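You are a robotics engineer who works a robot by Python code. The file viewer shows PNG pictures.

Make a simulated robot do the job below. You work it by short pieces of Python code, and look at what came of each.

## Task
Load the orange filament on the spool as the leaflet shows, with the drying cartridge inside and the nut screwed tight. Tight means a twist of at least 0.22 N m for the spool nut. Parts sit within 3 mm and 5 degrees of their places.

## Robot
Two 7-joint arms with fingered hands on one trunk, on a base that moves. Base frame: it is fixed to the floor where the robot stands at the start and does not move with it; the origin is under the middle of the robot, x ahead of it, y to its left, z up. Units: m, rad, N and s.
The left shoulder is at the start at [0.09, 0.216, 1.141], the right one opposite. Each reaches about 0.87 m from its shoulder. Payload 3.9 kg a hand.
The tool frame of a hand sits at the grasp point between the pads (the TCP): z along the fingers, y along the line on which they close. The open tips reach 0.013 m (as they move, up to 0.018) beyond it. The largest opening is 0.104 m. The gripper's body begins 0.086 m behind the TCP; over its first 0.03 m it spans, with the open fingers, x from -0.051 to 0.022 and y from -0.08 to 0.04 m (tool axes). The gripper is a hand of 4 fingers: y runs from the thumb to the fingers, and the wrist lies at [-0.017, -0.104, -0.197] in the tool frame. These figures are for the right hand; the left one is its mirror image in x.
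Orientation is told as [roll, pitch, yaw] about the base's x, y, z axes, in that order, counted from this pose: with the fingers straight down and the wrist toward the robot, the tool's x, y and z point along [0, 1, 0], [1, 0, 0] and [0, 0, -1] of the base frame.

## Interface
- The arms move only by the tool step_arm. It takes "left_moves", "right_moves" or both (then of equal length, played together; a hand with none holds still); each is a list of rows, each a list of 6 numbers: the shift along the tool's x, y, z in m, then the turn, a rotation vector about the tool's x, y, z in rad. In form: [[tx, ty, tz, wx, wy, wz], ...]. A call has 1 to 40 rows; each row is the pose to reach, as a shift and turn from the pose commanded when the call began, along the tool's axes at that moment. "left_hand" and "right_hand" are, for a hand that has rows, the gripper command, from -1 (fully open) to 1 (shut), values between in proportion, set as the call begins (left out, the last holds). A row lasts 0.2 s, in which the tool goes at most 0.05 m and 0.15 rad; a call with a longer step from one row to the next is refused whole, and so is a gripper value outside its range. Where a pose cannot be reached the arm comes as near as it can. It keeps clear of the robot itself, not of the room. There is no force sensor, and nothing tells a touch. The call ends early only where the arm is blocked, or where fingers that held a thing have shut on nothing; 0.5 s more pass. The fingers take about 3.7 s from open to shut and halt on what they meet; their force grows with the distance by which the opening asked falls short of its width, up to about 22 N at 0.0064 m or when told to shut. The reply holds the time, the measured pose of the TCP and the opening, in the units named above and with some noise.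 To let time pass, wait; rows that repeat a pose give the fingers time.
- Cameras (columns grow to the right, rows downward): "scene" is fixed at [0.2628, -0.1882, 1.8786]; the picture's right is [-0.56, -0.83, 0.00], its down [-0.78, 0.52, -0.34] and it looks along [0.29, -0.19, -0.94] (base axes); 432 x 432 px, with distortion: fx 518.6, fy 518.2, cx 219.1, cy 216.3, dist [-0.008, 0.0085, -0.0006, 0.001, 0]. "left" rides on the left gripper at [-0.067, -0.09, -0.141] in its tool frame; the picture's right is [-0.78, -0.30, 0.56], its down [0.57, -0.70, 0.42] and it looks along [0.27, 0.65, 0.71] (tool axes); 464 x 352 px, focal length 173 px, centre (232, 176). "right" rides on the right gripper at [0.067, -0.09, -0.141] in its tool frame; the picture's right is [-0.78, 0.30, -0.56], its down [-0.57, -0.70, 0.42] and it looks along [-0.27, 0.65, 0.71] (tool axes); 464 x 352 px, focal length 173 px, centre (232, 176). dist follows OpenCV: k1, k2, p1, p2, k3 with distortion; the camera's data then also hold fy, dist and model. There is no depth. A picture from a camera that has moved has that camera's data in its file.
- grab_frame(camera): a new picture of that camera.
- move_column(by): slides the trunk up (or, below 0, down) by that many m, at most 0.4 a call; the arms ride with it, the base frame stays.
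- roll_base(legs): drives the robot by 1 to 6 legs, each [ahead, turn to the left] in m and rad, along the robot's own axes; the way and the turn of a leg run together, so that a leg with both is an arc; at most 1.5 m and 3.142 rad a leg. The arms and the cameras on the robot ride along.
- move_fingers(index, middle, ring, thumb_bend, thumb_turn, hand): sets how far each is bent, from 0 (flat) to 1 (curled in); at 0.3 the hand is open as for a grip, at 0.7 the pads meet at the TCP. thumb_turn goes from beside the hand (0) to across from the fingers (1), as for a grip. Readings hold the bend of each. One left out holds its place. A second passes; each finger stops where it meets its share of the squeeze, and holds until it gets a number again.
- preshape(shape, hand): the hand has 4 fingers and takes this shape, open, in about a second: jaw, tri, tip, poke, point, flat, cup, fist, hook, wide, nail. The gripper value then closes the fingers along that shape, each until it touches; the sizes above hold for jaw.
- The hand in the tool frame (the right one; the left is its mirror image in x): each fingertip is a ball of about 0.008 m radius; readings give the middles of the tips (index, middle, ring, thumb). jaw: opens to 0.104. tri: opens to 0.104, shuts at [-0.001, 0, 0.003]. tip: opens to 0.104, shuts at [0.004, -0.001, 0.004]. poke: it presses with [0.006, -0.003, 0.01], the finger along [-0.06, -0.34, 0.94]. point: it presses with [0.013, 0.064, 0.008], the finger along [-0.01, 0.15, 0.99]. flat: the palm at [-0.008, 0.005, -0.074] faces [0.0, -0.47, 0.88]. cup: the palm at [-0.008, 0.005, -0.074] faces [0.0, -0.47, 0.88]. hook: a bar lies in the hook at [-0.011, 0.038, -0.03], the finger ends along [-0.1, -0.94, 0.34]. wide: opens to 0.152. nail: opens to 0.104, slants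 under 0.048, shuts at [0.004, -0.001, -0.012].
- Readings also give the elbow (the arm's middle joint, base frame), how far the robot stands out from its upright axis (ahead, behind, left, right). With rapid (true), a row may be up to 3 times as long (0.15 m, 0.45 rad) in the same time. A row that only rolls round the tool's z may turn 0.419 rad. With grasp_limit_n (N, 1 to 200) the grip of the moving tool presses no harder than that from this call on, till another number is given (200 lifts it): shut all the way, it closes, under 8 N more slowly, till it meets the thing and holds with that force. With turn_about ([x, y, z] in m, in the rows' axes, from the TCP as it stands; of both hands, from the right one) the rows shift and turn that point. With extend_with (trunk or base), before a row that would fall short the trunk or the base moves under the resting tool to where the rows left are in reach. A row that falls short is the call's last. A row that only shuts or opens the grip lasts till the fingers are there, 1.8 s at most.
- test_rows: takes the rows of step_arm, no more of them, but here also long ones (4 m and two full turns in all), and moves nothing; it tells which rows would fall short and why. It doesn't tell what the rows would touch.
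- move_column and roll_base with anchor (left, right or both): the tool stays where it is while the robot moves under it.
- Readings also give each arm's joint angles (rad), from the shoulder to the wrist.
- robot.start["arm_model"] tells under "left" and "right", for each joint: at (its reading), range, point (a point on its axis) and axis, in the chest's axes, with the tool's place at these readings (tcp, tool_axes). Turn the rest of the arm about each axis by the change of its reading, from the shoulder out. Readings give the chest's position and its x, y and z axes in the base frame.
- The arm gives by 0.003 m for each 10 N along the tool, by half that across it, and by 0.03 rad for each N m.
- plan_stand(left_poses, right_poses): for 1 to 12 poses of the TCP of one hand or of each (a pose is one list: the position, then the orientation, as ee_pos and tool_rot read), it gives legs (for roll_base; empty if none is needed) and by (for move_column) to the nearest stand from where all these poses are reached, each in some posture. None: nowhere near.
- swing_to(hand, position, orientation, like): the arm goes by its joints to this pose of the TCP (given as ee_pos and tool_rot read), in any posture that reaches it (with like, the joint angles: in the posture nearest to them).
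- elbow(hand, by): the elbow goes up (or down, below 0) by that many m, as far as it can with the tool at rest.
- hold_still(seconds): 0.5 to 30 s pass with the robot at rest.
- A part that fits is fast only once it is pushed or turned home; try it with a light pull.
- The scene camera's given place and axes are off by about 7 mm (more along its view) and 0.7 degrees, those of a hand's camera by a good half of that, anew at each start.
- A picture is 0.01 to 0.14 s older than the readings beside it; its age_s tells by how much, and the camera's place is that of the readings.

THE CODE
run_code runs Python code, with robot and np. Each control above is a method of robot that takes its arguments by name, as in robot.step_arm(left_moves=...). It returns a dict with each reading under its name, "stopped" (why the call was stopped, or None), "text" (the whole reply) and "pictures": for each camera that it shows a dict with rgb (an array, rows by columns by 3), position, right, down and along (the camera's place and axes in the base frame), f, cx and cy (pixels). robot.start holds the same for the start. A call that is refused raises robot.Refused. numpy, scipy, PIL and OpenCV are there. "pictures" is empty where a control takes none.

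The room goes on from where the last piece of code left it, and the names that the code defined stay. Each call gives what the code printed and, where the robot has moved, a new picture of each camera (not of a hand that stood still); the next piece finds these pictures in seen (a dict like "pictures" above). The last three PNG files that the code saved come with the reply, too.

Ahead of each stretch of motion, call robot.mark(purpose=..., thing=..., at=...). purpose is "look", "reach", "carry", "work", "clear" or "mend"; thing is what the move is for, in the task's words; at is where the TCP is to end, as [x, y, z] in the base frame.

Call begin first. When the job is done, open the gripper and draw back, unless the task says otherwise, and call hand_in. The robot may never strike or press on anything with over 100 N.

Request:
begin()

```text
The code runs in /workdir/runs/start0.
t: 0.0
left_ee_pos: [0.6065, -0.0208, 1.1539]
left_tool_rot: [-0.001, 0.001, 0.0]
left_gripper_width: 0.1039
left_shape: jaw
left_bend: [0.3, 0.3, 0.3, 0.3, 0.98]
left_fingertips: [[-0.0122, 0.0592, 0.0027], [0.0114, 0.0599, 0.004], [0.0347, 0.0601, -0.0002], [0.0006, -0.06, 0.0005]]
left_joint angles: [1.792, 0.723, -1.042, 1.283, -1.88, 1.593, -2.232]
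left_elbow: [0.3566, 0.2847, 1.2405]
right_ee_pos: [0.336, -0.5051, 1.1143]
right_tool_rot: [0.0, 0.0, 0.001]
right_gripper_width: 0.1036
right_shape: jaw
right_bend: [0.3, 0.3, 0.3, 0.3, 0.98]
right_fingertips: [[0.0118, 0.059, 0.0029], [-0.0104, 0.0604, 0.0037], [-0.0339, 0.059, 0.0007], [-0.0002, -0.0598, 0.0016]]
right_joint angles: [-0.234, 1.119, 1.166, 2.206, 1.524, -1.923, 0.194]
right_elbow: [0.0347, -0.4948, 1.0181]
trunk travel left (down, up): [-0.57, 0.37]
robot x, y, heading: [0.002, 0.0003, 0.0]
stands out: [0.683, 0.235, 0.359, 0.562]
chest position: [0.0018, -0.0001, 1.1175]
chest axes: [[1.0, 0.0, -0.0002], [0.0, 1.0, 0.0002], [0.0002, -0.0002, 1.0]]
at 0 s; pictures: scene, right, left
```

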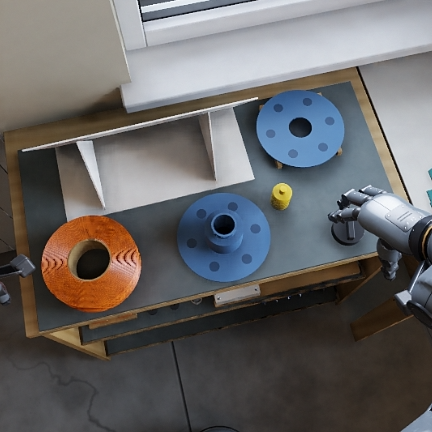

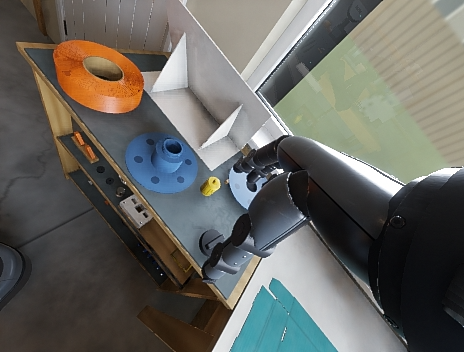

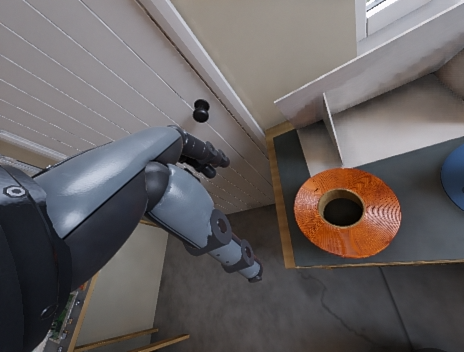

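```python
from PIL import Image
import cv2, json
print(robot.start.keys())
for k,v in robot.start['pictures'].items():
    print(k,{a:(b if a!='rgb' else b.shape) for a,b in v.items()})
    im=Image.fromarray(v['rgb']); im.resize((im.width*3,im.height*3),Image.LANCZOS).save(f'{k}0.png')
print(robot.start['arm_model'])
print(robot.start['text'])
print([m for m in dir(robot) if not m.startswith('_')])
```

```text
dict_keys(['stopped', 'text', 't', 'left_ee_pos', 'left_tool_rot', 'left_gripper_width', 'left_shape', 'left_bend', 'left_fingertips', 'left_joint angles', 'left_elbow', 'right_ee_pos', 'right_tool_rot', 'right_gripper_width', 'right_shape', 'right_bend', 'right_fingertips', 'right_joint angles', 'right_elbow', 'trunk travel left (down, up)', 'robot x, y, heading', 'stands out', 'chest position', 'chest axes', 'pictures', 'arm_model'])
scene {'position': array([ 0.2628, -0.1882,  1.8786]), 'right': array([-0.5588, -0.8293,  0.    ]), 'down': array([-0.7784,  0.5245, -0.345 ]), 'along': array([ 0.2861, -0.1928, -0.9386]), 'f': 518.6, 'cx': 219.1, 'cy': 216.3, 'fy': 518.2, 'dist': array([-0.008 ,  0.0085, -0.0006,  0.001 ,  0.    ]), 'model': 'radial', 'age_s': 0.038, 'rgb': (432, 432, 3)}
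right {'position': array([ 0.2452, -0.4389,  1.2554]), 'right': array([ 0.2949, -0.7764,  0.557 ]), 'down': array([-0.7024, -0.5713, -0.4245]), 'along': array([ 0.6478, -0.266 , -0.7139]), 'f': 173.0, 'cx': 232.0, 'cy': 176.0, 'age_s': 0.04, 'rgb': (352, 464, 3)}
left {'position': array([ 0.5163, -0.0889,  1.2954]), 'right': array([-0.2963, -0.7757, -0.5573]), 'down': array([-0.7006,  0.5731, -0.4251]), 'along': array([ 0.6491,  0.2645, -0.7132]), 'f': 173.0, 'cx': 232.0, 'cy': 176.0, 'age_s': 0.029, 'rgb': (352, 464, 3)}
{'left': {'at': [1.7928, 0.72326, -1.04126, 1.28352, -1.88007, 1.59418, -2.23315], 'range': [[-1.15192, 2.96706], [-0.40143, 2.56563], [-2.56563, 2.56563], [0.03491, 2.51327], [-2.86234, 2.86234], [-2.00713, 2.00713], [-3.00197, 3.00197]], 'point': [[0.0698, 0.1537, 0.0001], [0.0899, 0.2158, 0.024], [0.167, 0.2447, 0.0512], [0.354, 0.2847, 0.1239], [0.4295, 0.216, 0.1726], [0.5012, -0.0045, 0.2335], [0.5343, -0.0045, 0.1896]], 'axis': [[0.0, -0.9554, -0.2954], [-0.2203, -0.2881, 0.9319], [-0.8893, -0.3331, -0.3132], [0.3925, -0.2049, -0.8966], [-0.4768, 0.7883, -0.3889], [0.6297, 0.615, 0.4746], [-0.602, 0.0001, 0.7985]], 'slides': [False, False, False, False, False, False, False], 'tcp': [0.6057, -0.0214, 0.037], 'tool_axes': [[-0.0001, 1.0, -0.0001], [1.0, 0.0001, 0.0002], [0.0002, -0.0001, -1.0]]}, 'right': {'at': [-0.23422, 1.11876, 1.16571, 2.20627, 1.52455, -1.92335, 0.19443], 'range': [[-1.15192, 2.96706], [-0.40143, 2.56563], [-2.56563, 2.56563], [0.03491, 2.51327], [-2.86234, 2.86234], [-2.00713, 2.00713], [-3.00197, 3.00197]], 'point': [[0.0698, -0.1534, 0.0001], [0.0651, -0.2227, 0.0006], [0.0513, -0.3003, -0.0357], [0.0353, -0.4942, -0.099], [0.0986, -0.5035, -0.0058], [0.2304, -0.5218, 0.1937], [0.2635, -0.5218, 0.1498]], 'axis': [[0.0, -0.9553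, 0.2957], [-0.9727, 0.0686, 0.2216], [-0.1585, -0.8941, -0.4189], [-0.8272, -0.1114, 0.5507], [0.5279, 0.1816, 0.8297], [0.1539, -0.9812, 0.1168], [0.6016, -0.0007, -0.7988]], 'slides': [False, False, False, False, False, False, False], 'tcp': [0.3348, -0.5052, -0.0029], 'tool_axes': [[0.0004, 1.0, -0.0005], [1.0, -0.0004, -0.0002], [-0.0002, -0.0005, -1.0]]}}
t: 0.0
left_ee_pos: [0.6065, -0.0208, 1.1539]
left_tool_rot: [-0.001, 0.001, 0.0]
left_gripper_width: 0.1039
left_shape: jaw
left_bend: [0.3, 0.3, 0.3, 0.3, 0.98]
left_fingertips: [[-0.0122, 0.0592, 0.0027], [0.0114, 0.0599, 0.004], [0.0347, 0.0601, -0.0002], [0.0006, -0.06, 0.0005]]
left_joint angles: [1.792, 0.723, -1.042, 1.283, -1.88, 1.593, -2.232]
left_elbow: [0.3566, 0.2847, 1.2405]
right_ee_pos: [0.336, -0.5051, 1.1143]
right_tool_rot: [0.0, 0.0, 0.001]
right_gripper_width: 0.1036
right_shape: jaw
right_bend: [0.3, 0.3, 0.3, 0.3, 0.98]
right_fingertips: [[0.0118, 0.059, 0.0029], [-0.0104, 0.0604, 0.0037], [-0.0339, 0.059, 0.0007], [-0.0002, -0.0598, 0.0016]]
right_joint angles: [-0.234, 1.119, 1.166, 2.206, 1.524, -1.923, 0.194]
right_elbow: [0.0347, -0.4948, 1.0181]
trunk travel left (down, up): [-0.57, 0.37]
robot x, y, heading: [0.002, 0.0003, 0.0]
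stands out: [0.683, 0.235, 0.359, 0.562]
chest position: [0.0018, -0.0001, 1.1175]
chest axes: [[1.0, 0.0, -0.0002], [0.0, 1.0, 0.0002], [0.0002, -0.0002, 1.0]]
['Refused', 'start']
at 0 s; pictures: scene0.png, right0.png, left0.png
```

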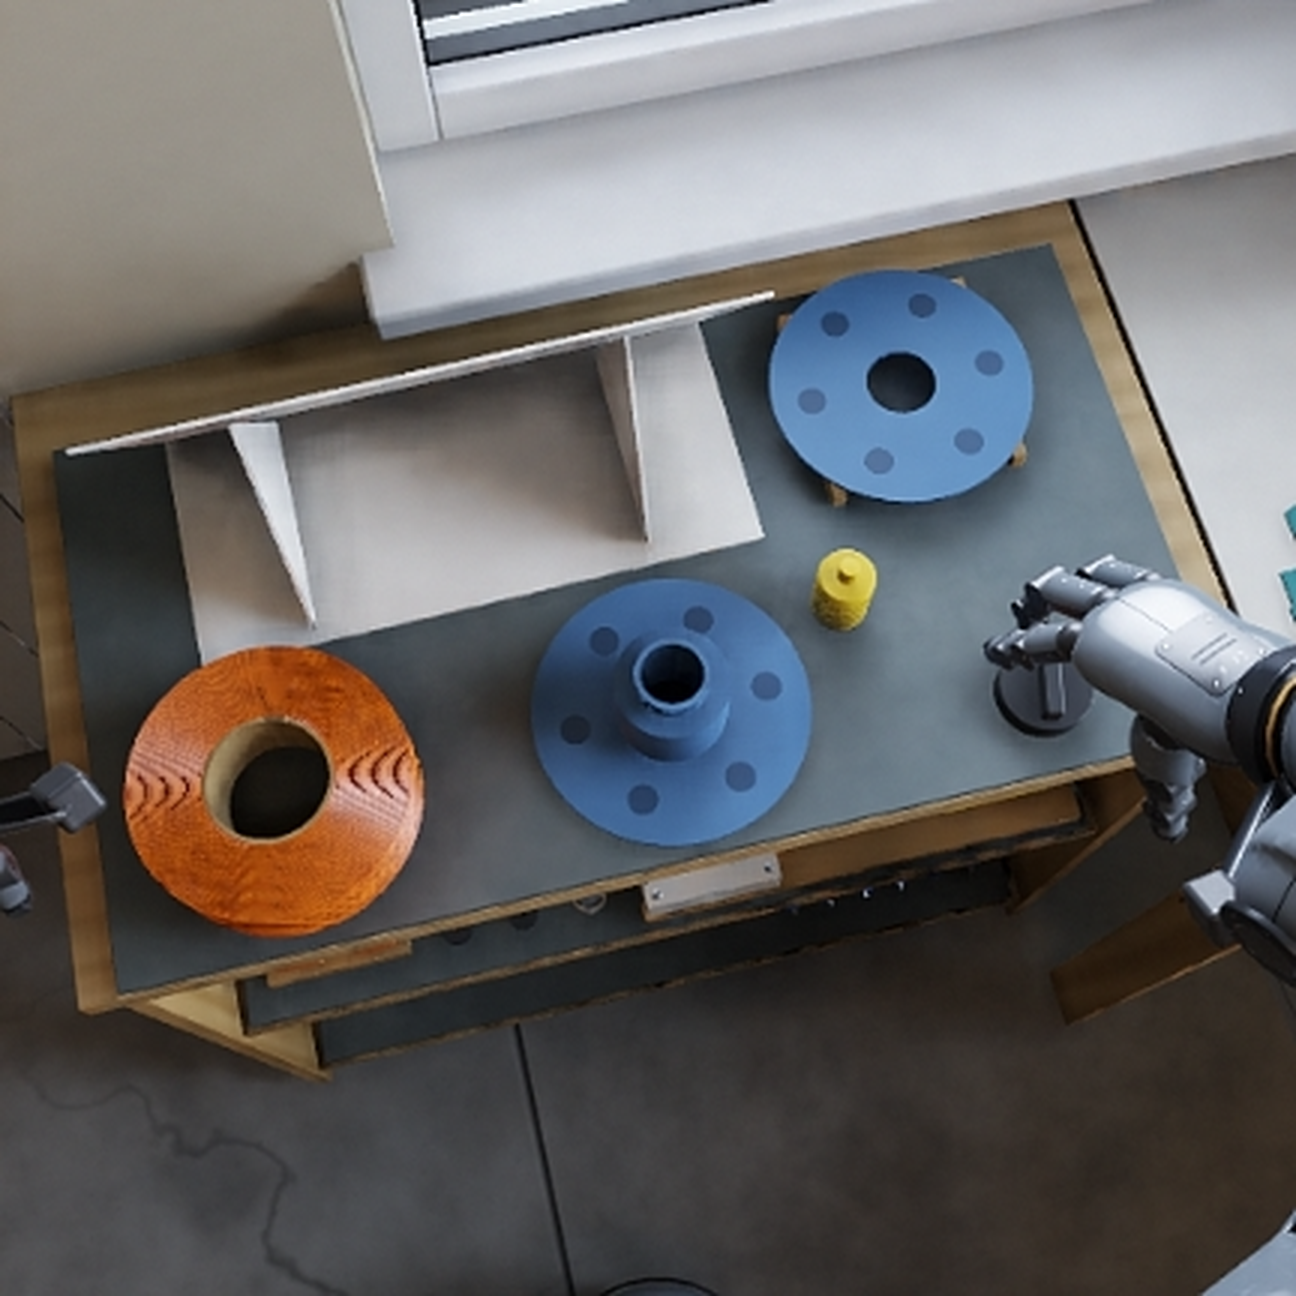

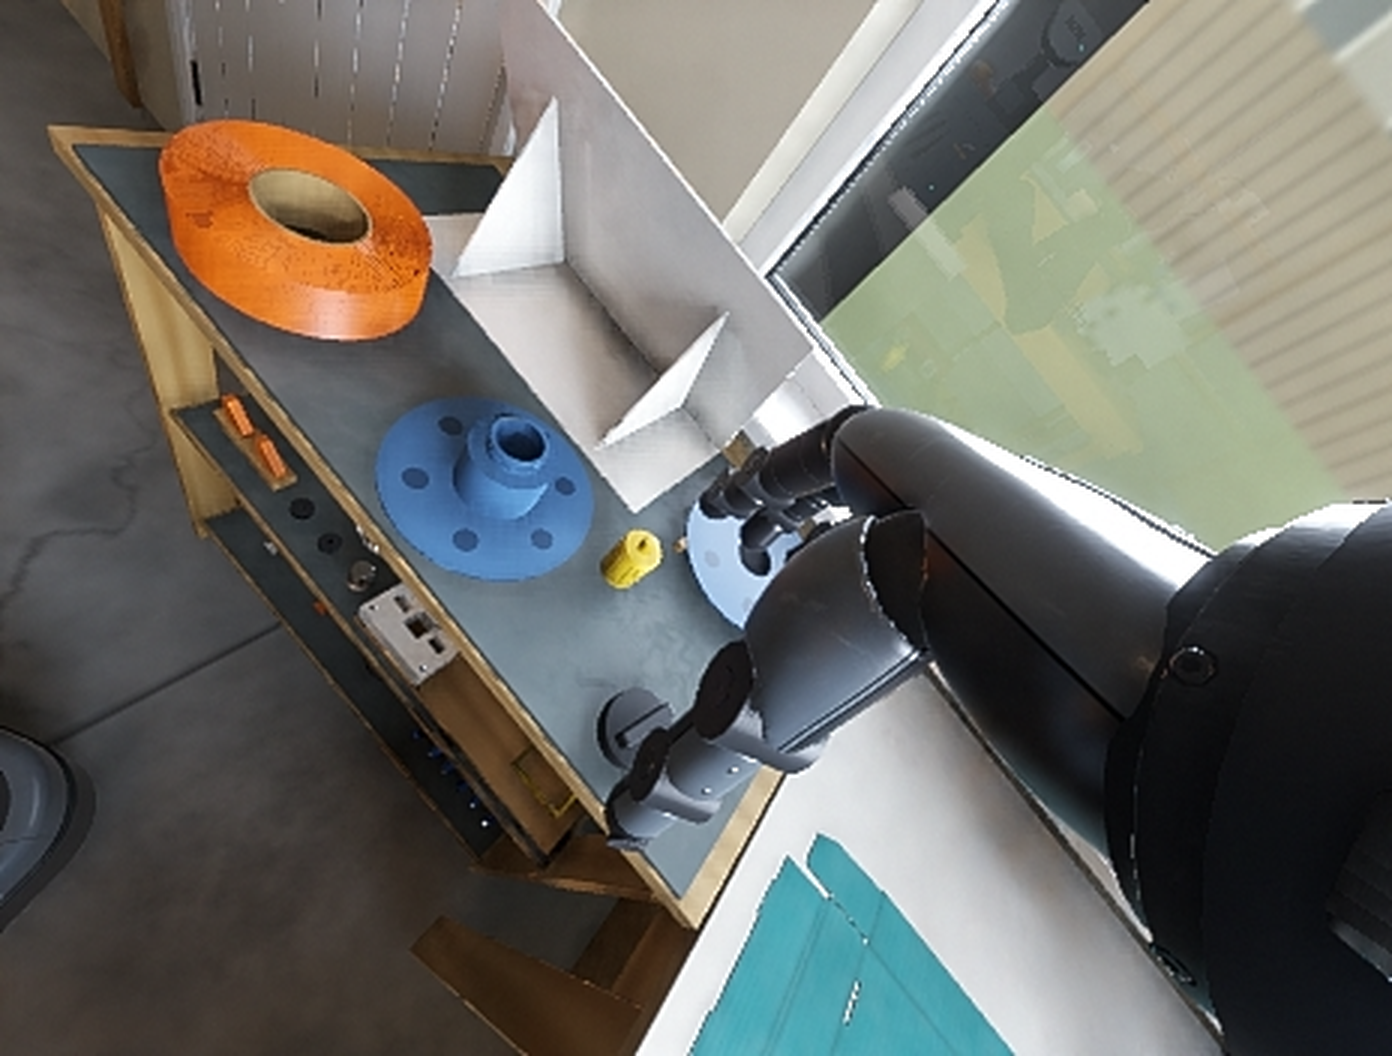

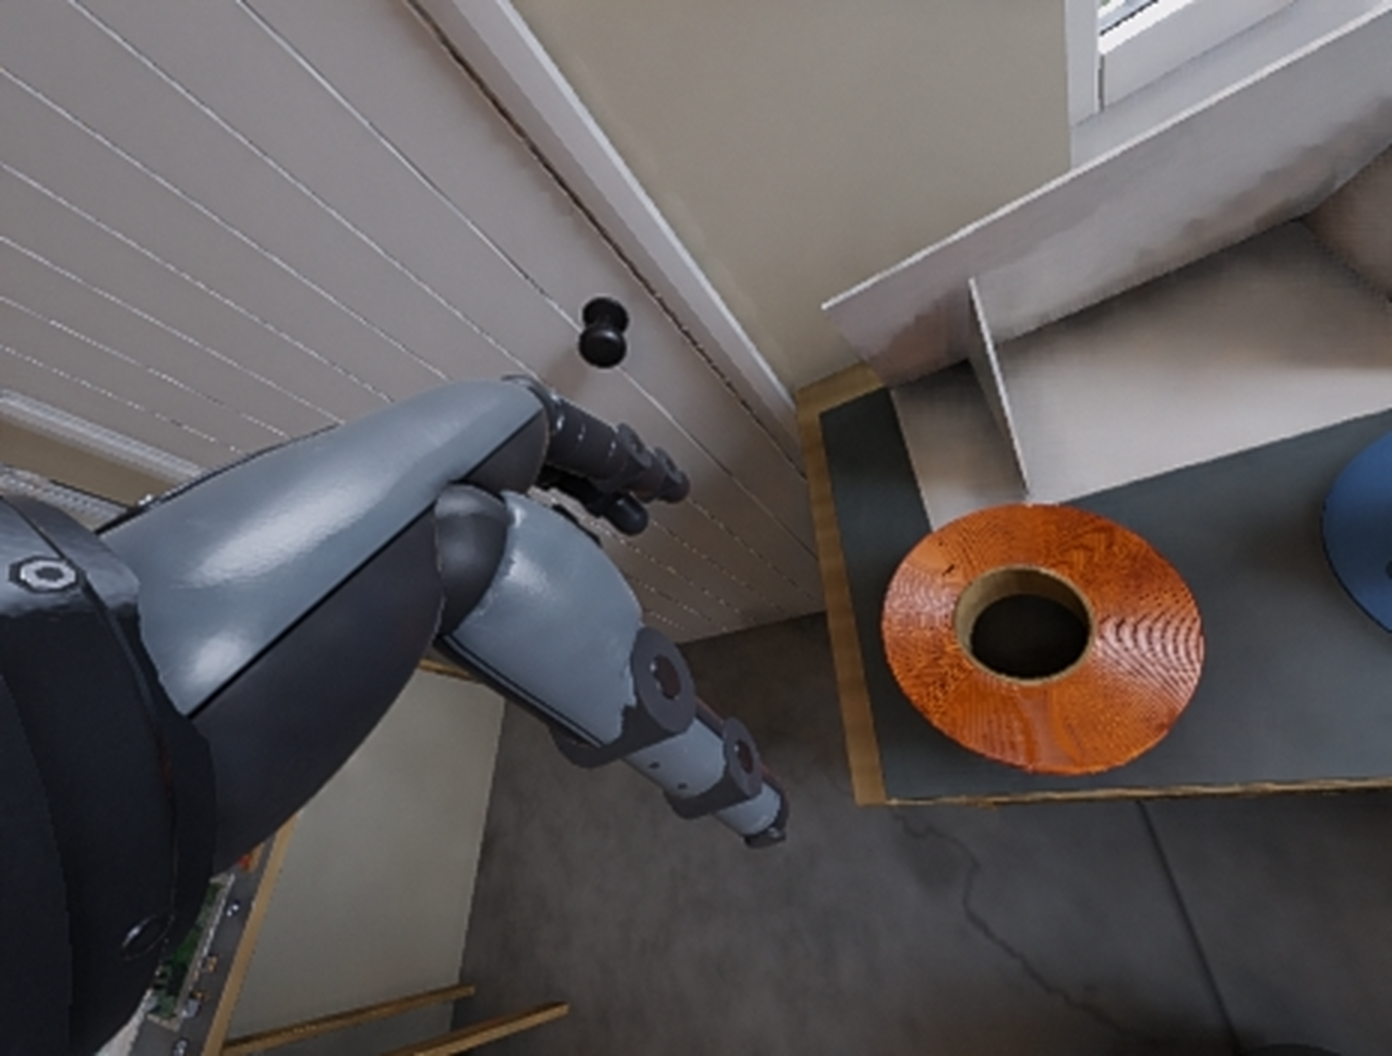

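```python
from scipy.spatial.transform import Rotation as Rot
from scipy.optimize import least_squares
np.set_printoptions(precision=4,suppress=True,linewidth=150)
P0=robot.start['pictures']
def camR(c): return np.array([c['right'],c['down'],c['along']],float)
def ray(c,u,v):
    f=c['f'];fy=c.get('fy',f)
    if c.get('dist') is not None:
        K=np.array([[f,0,c['cx']],[0,fy,c['cy']],[0,0,1]])
        x,y=cv2.undistortPoints(np.array([[[u,v]]],float),K,np.array(c['dist']))[0,0]
    else: x=(u-c['cx'])/f;y=(v-c['cy'])/fy
    d=camR(c).T@np.array([x,y,1.]);return np.array(c['position'],float),d/np.linalg.norm(d)
def proj(c,P):
    P=np.atleast_2d(P);q=(P-c['position'])@camR(c).T
    x=q[:,0]/q[:,2];y=q[:,1]/q[:,2]
    if c.get('dist') is not None:
        k1,k2,p1,p2,k3=c['dist'];r2=x*x+y*y;g=1+k1*r2+k2*r2**2+k3*r2**3
        x,y=x*g+2*p1*x*y+p2*(r2+2*x*x),y*g+p1*(r2+2*y*y)+2*p2*x*y
    return np.c_[c['f']*x+c['cx'],c.get('fy',c['f'])*y+c['cy']]
def tri(obs):
    A=np.zeros((3,3));b=np.zeros(3)
    for c,u,v in obs:
        o,d=ray(c,u,v);M=np.eye(3)-np.outer(d,d);A+=M;b+=M@o
    p=np.linalg.solve(A,b)
    return p,[np.round(proj(c,p)[0]-[u,v],1) for c,u,v in obs]
def onz(c,u,v,z):
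    o,d=ray(c,u,v);return o+d*(z-o[2])/d[2]
def z3(u,v): return ((u+.5)/3-.5,(v+.5)/3-.5)
S,L,R=P0['scene'],P0['left'],P0['right']
pts={'table FL':[(S,80,1010),(L,857,803),(R,50,128)],
'board TL':[(S,67,452),(L,823,305)],
'board TR':[(S,773,295),(R,812,350)],
'plate FR':[(S,763,535),(R,637,512)],
'toe L':[(S,314,627),(L,1028,498),(R,455,275)],
'toe R':[(S,648,541),(R,598,447)],
'gus top L':[(S,231,426),(L,972,280),(R,555,97)],
'gus top R':[(S,627,340),(R,727,313)],
'gus base L':[(S,278,424),(R,565,262)],
'coil c':[(S,266,780),(L,1024,625),(R,310,205)],
'hub top':[(S,669,673),(R,520,438)],
'cart top':[(S,847,567),(R,644,543)],
'table BL':[(S,12,397),(L,797,390)],
'mat FL':[(S,118,993),(L,886,797),(R,72,145)],
'mat BL':[(S,53,451),(L,820,412)],
}
for k,o in pts.items():
    print(k,*tri([(c,*z3(u,v)) for c,u,v in o]))
```

```text
table FL [0.6039 0.0654 0.7798] [array([ 0.8, -2.1]), array([-0.7,  0.2]), array([-1.9,  0. ])]
board TL [ 0.7883 -0.1402  1.0908] [array([1.1, 0. ]), array([-1. ,  0.2])]
board TR [ 0.6652 -0.5444  1.06  ] [array([ 0.2, -0.2]), array([-0.2, -0.1])]
plate FR [ 0.6262 -0.5311  0.7966] [array([ 0.7, -0.8]), array([-0.7, -0.2])]
toe L [ 0.7533 -0.2124  0.7987] [array([ 1.2, -2.2]), array([-0.3,  1. ]), array([-0.9, -0.4])]
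toe R [ 0.6701 -0.4543  0.7988] [array([ 0.4, -0.6]), array([-0.5, -0.1])]
gus top L [ 0.8043 -0.2328  1.0097] [array([ 2. , -2.1]), array([-0.6,  3.1]), array([ 0. , -1.5])]
gus top R [ 0.7182 -0.4727  1.0048] [array([ 0.9, -0.9]), array([-0.8, -0.3])]
gus base L [ 0.9204 -0.2723  0.7925] [array([ 0.8, -1.4]), array([-1. , -0.2])]
coil c [ 0.6438 -0.1297  0.8586] [array([ 2.5, -1.2]), array([-1.9,  0.9]), array([-0.4, -0.5])]
hub top [ 0.5516 -0.3923  0.8749] [array([ 0.3, -0.7]), array([-0.6, -0. ])]
cart top [ 0.5509 -0.5434  0.8569] [array([-0.5,  0.5]), array([0.5, 0.1])]
table BL [ 1.0229 -0.1115  0.8377] [array([ 1.2, -0.1]), array([-0.7,  0.2])]
mat FL [0.5961 0.0366 0.7897] [array([ 0.6, -1.7]), array([-0.6,  0.3]), array([-1.3,  0.1])]
mat BL [ 0.9578 -0.1166  0.8475] [array([ 0.8, -0. ]), array([-0.5,  0.1])]
at 0 s; pictures: none, as the robot has not moved
```

```python
ZT=0.792
for k,(u,v) in dict(FL=(80,1010),BL=(12,397),BR=(1068,200),matFL=(118,993),matBL=(53,451),matBR=(1050,243),front=(1130,760),plateFR=(763,535),plateBR=(700,325),plateBL=(167,447),
   spool=(671,712),flange=(900,385),nut=(1042,692),cart=(838,603),coil=(283,792)).items():
    print(k,onz(S,*z3(u,v),ZT))
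for z in (0.9,0.95,1.0,1.05):
    print(z,[onz(S,*z3(u,v),z) for u,v in [(372,322),(362,255),(394,244),(380,152),(1296,130)]])
print(tri([(S,*z3(380,152)),(L,*z3(1070,125))]))
print(tri([(S,*z3(440,140)),(L,*z3(1100,113))]))
print(tri([(S,*z3(428,66)),(L,*z3(1100,52))]))
def crop(c,u0,v0,u1,v1,s,name):
    im=Image.fromarray(c['rgb']).crop((u0,v0,u1,v1));im.resize((im.width*s,im.height*s),Image.BICUBIC).save(name)
fr=[robot.grab_frame(camera='scene') for i in range(8)]
print(fr[0].keys(), fr[-1]['text'])
Sa=dict(S);Sa['rgb']=np.mean([f['pictures']['scene']['rgb'] for f in fr],0).round().astype(np.uint8)
crop(Sa,165,170,305,290,9,'a.png')
crop(Sa,245,75,385,260,7,'b.png')
crop(R,110,120,260,270,8,'c.png')
```

```text
FL [0.5973 0.0658 0.792 ]
BL [ 1.0577 -0.1056  0.792 ]
BR [ 0.7347 -0.9174  0.792 ]
matFL [0.593  0.0388 0.792 ]
matBL [ 0.9962 -0.1112  0.792 ]
matBR [ 0.71   -0.8783  0.792 ]
front [ 0.3322 -0.6474  0.792 ]
plateFR [ 0.627  -0.5301  0.792 ]
plateBR [ 0.8068 -0.5952  0.792 ]
plateBL [ 0.9493 -0.187   0.792 ]
spool [ 0.5485 -0.392   0.792 ]
flange [ 0.6727 -0.6957  0.792 ]
nut [ 0.4086 -0.6273  0.792 ]
cart [ 0.5497 -0.5445  0.792 ]
coil [ 0.6546 -0.126   0.792 ]
0.9 [array([ 0.8882, -0.3585,  0.9   ]), array([ 0.9419, -0.3814,  0.9   ]), array([ 0.9369, -0.4059,  0.9   ]), array([ 1.0141, -0.4391,  0.9   ]), array([ 0.6401, -1.0298,  0.9   ])]
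0.95 [array([ 0.8562, -0.3498,  0.95  ]), array([ 0.9072, -0.3715,  0.95  ]), array([ 0.9025, -0.3948,  0.95  ]), array([ 0.9757, -0.4263,  0.95  ]), array([ 0.6208, -0.9868,  0.95  ])]
1.0 [array([ 0.8243, -0.3411,  1.    ]), array([ 0.8725, -0.3616,  1.    ]), array([ 0.868 , -0.3837,  1.    ]), array([ 0.9373, -0.4135,  1.    ]), array([ 0.6016, -0.9438,  1.    ])]
1.05 [array([ 0.7923, -0.3324,  1.05  ]), array([ 0.8378, -0.3518,  1.05  ]), array([ 0.8336, -0.3725,  1.05  ]), array([ 0.8989, -0.4006,  1.05  ]), array([ 0.5823, -0.9008,  1.05  ])]
(array([ 0.985 , -0.4346,  0.9285]), [array([2.7, 1.6]), array([-2.6, -0.4])])
(array([ 1.0008, -0.4834,  0.897 ]), [array([-0.2, -0.1]), array([0.2, 0. ])])
(array([ 1.0297, -0.5013,  0.9349]), [array([1.8, 1.1]), array([-1.8, -0.2])])
dict_keys(['stopped', 'text', 'taken', 'pictures']) taken
at 0 s; pictures: a.png, b.png, c.png
```

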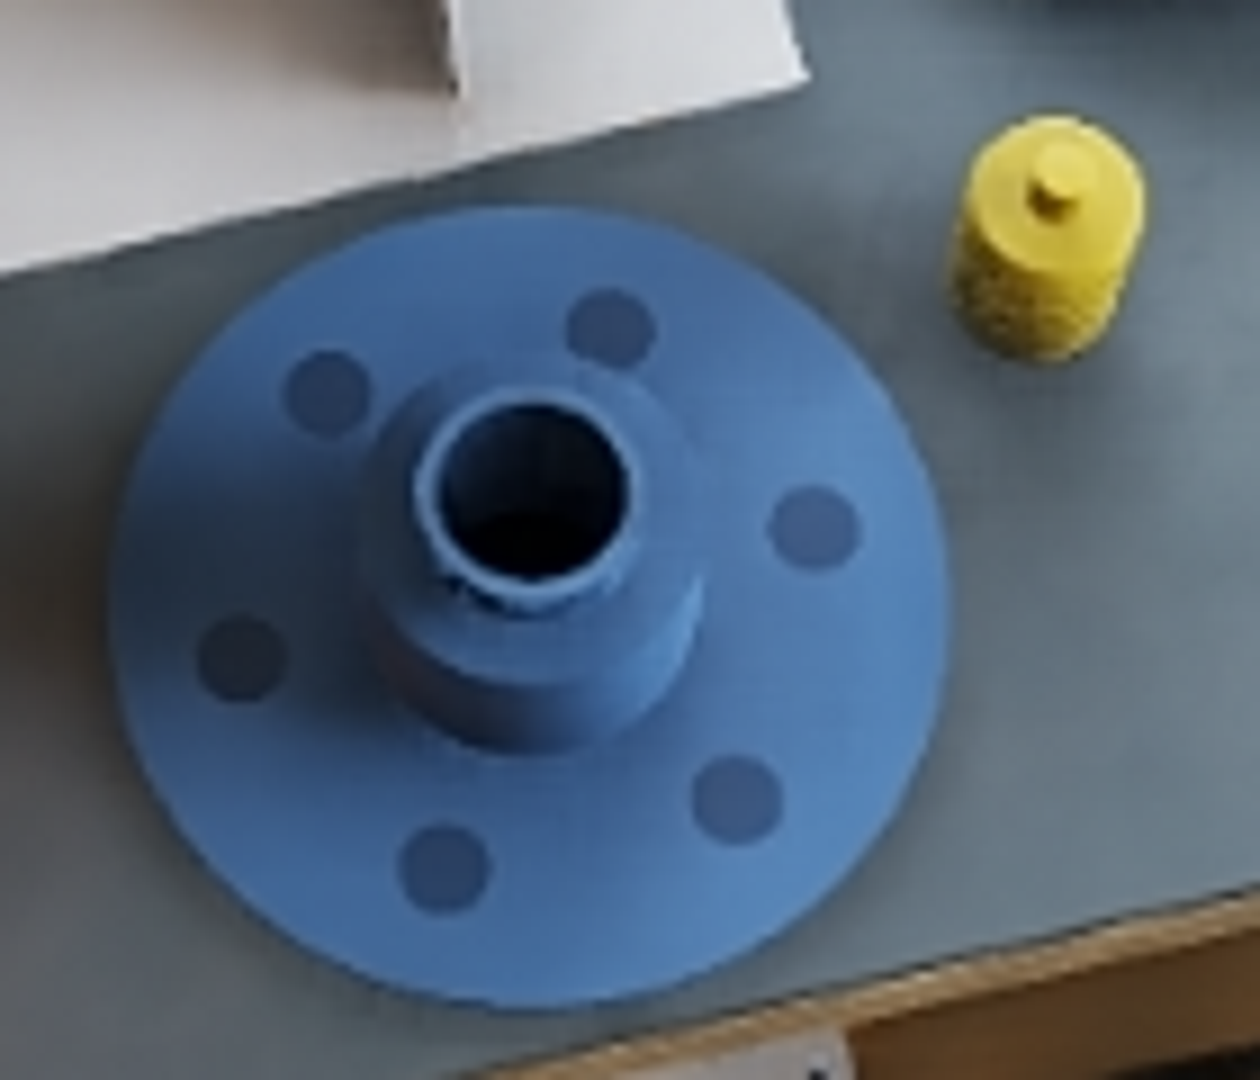

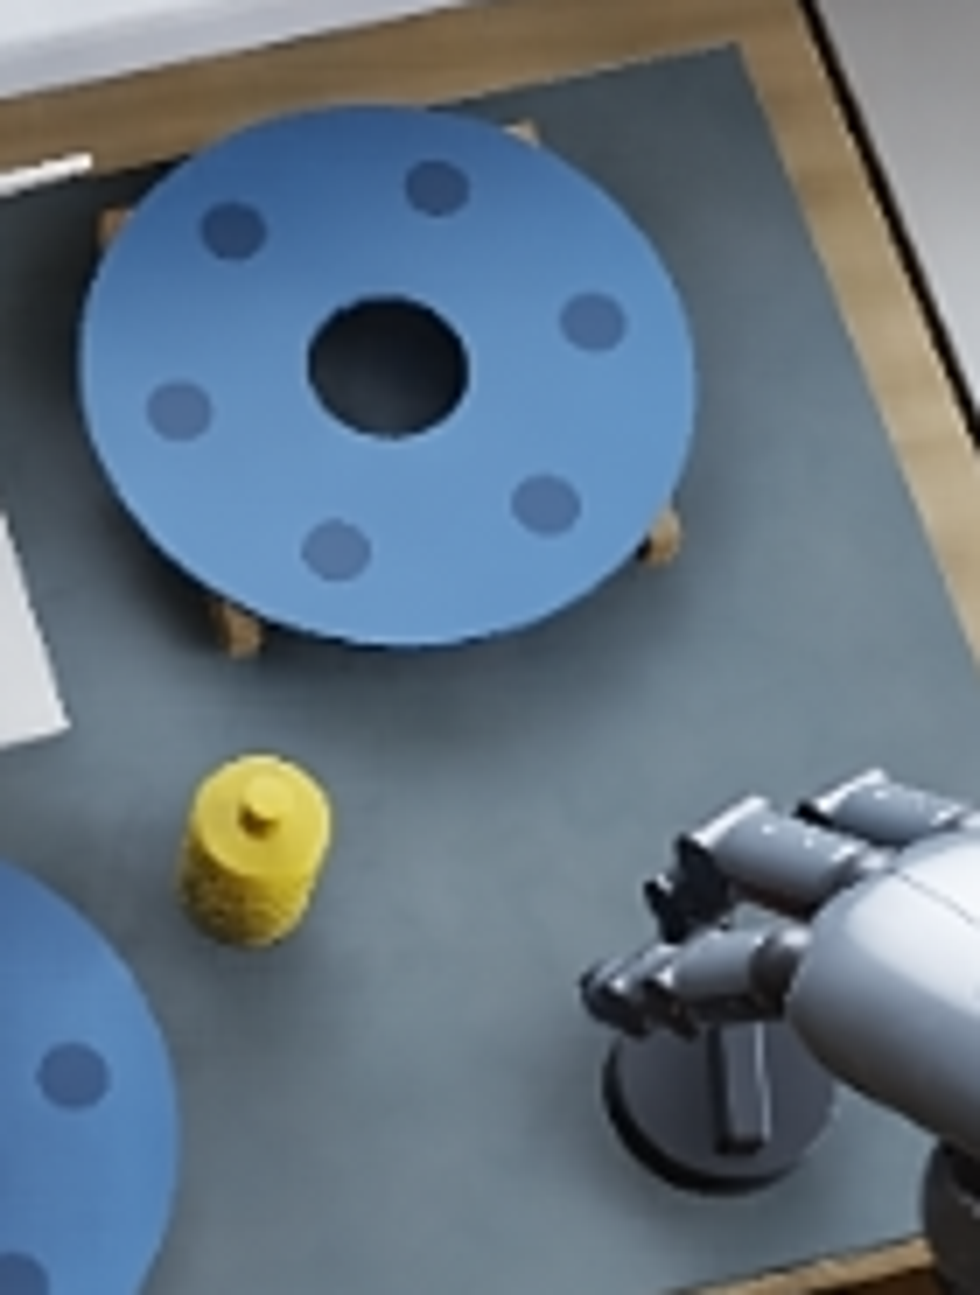

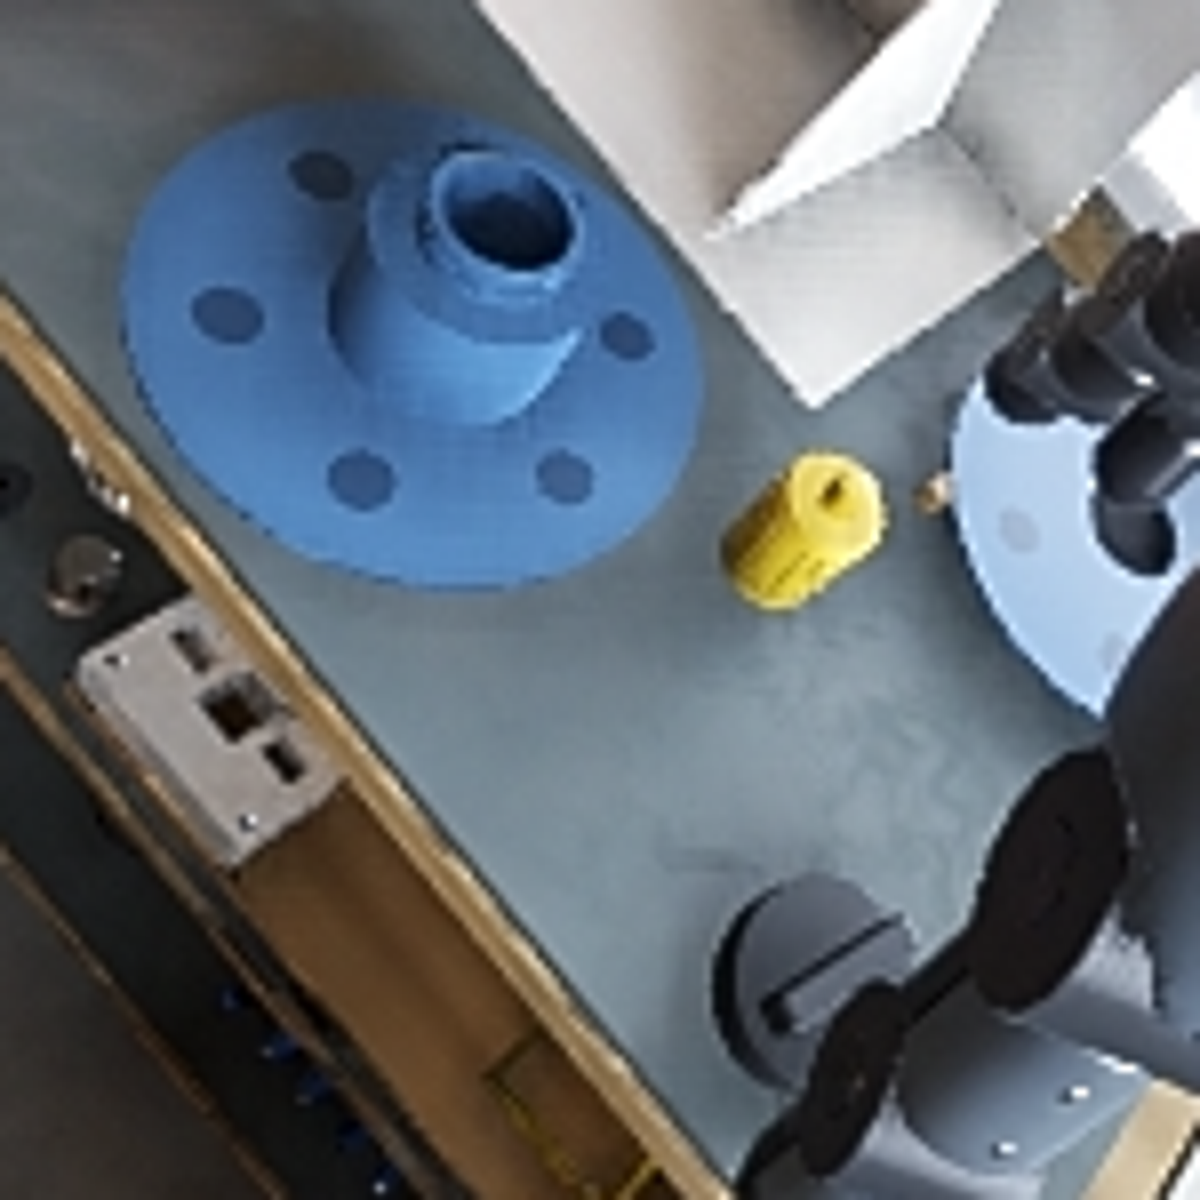

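```python
def avg(cam,n=8):
    fr=[robot.grab_frame(camera=cam)['pictures'][cam] for i in range(n)]
    c=dict(fr[-1]);c['rgb']=np.mean([f['rgb'] for f in fr],0).round().astype(np.uint8)
    for k in ('position','right','down','along'): c[k]=np.mean([f[k] for f in fr],0)
    return c
Ra=avg('right');La=avg('left')
crop(Ra,250,0,400,150,8,'a.png')
for z in (0,0.1,0.2,0.3):
    print(z,[onz(R,*z3(u,v),z) for u,v in [(75,790),(40,740),(0,727),(50,860),(0,910)]],onz(S,*z3(660,1279),z))
AM=robot.start['arm_model']
def fk(hand,q):
    m=AM[hand];Rm=np.eye(3);t=np.zeros(3);pts=[];axs=[]
    for i in range(7):
        p=np.array(m['point'][i]);a=np.array(m['axis'][i]);a=a/np.linalg.norm(a)
        pts.append(Rm@p+t);axs.append(Rm@a)
        Ri=cv2.Rodrigues(a*(q[i]-m['at'][i]))[0]
        t=t+Rm@(p-Ri@p);Rm=Rm@Ri
    return Rm@np.array(m['tcp'])+t,Rm@np.array(m['tool_axes']).T,np.array(pts),np.array(axs)
for h in ('left','right'):
    p,Rm,pts,axs=fk(h,robot.start[h+'_joint angles']);print(p,Rm,np.linalg.norm(np.diff(pts,axis=0),axis=1))
    p,Rm,pts,axs=fk(h,np.zeros(7));print(p,Rm,pts,axs)
crop(La,270,140,464,290,6,'b.png')
crop(Sa,30,200,160,325,9,'c.png')
```

```text
0 [array([ 0.1989, -0.142 ,  0.    ]), array([ 0.2365, -0.0567,  0.    ]), array([ 0.2327, -0.007 ,  0.    ]), array([ 0.1197, -0.1865,  0.    ]), array([ 0.0584, -0.186 ,  0.    ])] [ 0.2106 -0.155   0.    ]
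0.1 [array([ 0.2026, -0.1657,  0.1   ]), array([ 0.2372, -0.0871,  0.1   ]), array([ 0.2337, -0.0414,  0.1   ]), array([ 0.1297, -0.2066,  0.1   ]), array([ 0.0733, -0.2061,  0.1   ])] [ 0.2133 -0.1568  0.1   ]
0.2 [array([ 0.2063, -0.1893,  0.2   ]), array([ 0.2379, -0.1176,  0.2   ]), array([ 0.2347, -0.0758,  0.2   ]), array([ 0.1397, -0.2267,  0.2   ]), array([ 0.0882, -0.2263,  0.2   ])] [ 0.2161 -0.1585  0.2   ]
0.3 [array([ 0.2099, -0.213 ,  0.3   ]), array([ 0.2386, -0.148 ,  0.3   ]), array([ 0.2357, -0.1102,  0.3   ]), array([ 0.1497, -0.2468,  0.3   ]), array([ 0.1031, -0.2464,  0.3   ])] [ 0.2189 -0.1603  0.3   ]
[ 0.606  -0.0214  0.0364] [[-0.0011  1.     -0.0003]
 [ 1.      0.0011 -0.0011]
 [-0.0011 -0.0003 -1.    ]] [0.0695 0.0867 0.2046 0.1131 0.2397 0.055 ]
[ 0.035   0.2678 -0.8497] [[-0.0001  0.7988 -0.6016]
 [ 1.      0.0001 -0.0001]
 [-0.     -0.6016 -0.7988]] [[ 0.0698  0.1537  0.0001]
 [ 0.0698  0.2232  0.    ]
 [ 0.0698  0.2232 -0.0867]
 [ 0.0996  0.2232 -0.2891]
 [ 0.0698  0.2231 -0.3982]
 [ 0.0698  0.2847 -0.6299]
 [ 0.0699  0.2847 -0.6849]] [[ 0.     -0.9554 -0.2954]
 [ 1.     -0.      0.0001]
 [-0.0001  0.0001  1.    ]
 [ 0.     -1.      0.0001]
 [-0.0002  0.0001  1.    ]
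 [ 0.     -1.      0.0001]
 [-0.0003  0.0001  1.    ]]
[ 0.3349 -0.5054 -0.0027] [[ 0.0006  1.      0.0007]
 [ 1.     -0.0006 -0.0011]
 [-0.0011  0.0007 -1.    ]] [0.0695 0.0868 0.2046 0.113  0.2398 0.055 ]
[ 0.0351 -0.2678 -0.8498] [[-0.0001  0.7988 -0.6017]
 [ 1.      0.0001 -0.0001]
 [-0.     -0.6017 -0.7988]] [[ 0.0698 -0.1534  0.0001]
 [ 0.0699 -0.2229  0.0001]
 [ 0.0698 -0.2229 -0.0867]
 [ 0.0996 -0.2229 -0.2891]
 [ 0.0699 -0.2229 -0.3982]
 [ 0.0699 -0.2845 -0.6299]
 [ 0.07   -0.2845 -0.6849]] [[ 0.     -0.9553  0.2957]
 [-1.     -0.     -0.0001]
 [ 0.0001 -0.0001 -1.    ]
 [ 0.0001 -1.      0.0001]
 [ 0.0001 -0.0001 -1.    ]
 [ 0.0001 -1.      0.0001]
 [ 0.0001 -0.0001 -1.    ]]
at 0 s; pictures: a.png, b.png, c.png
```

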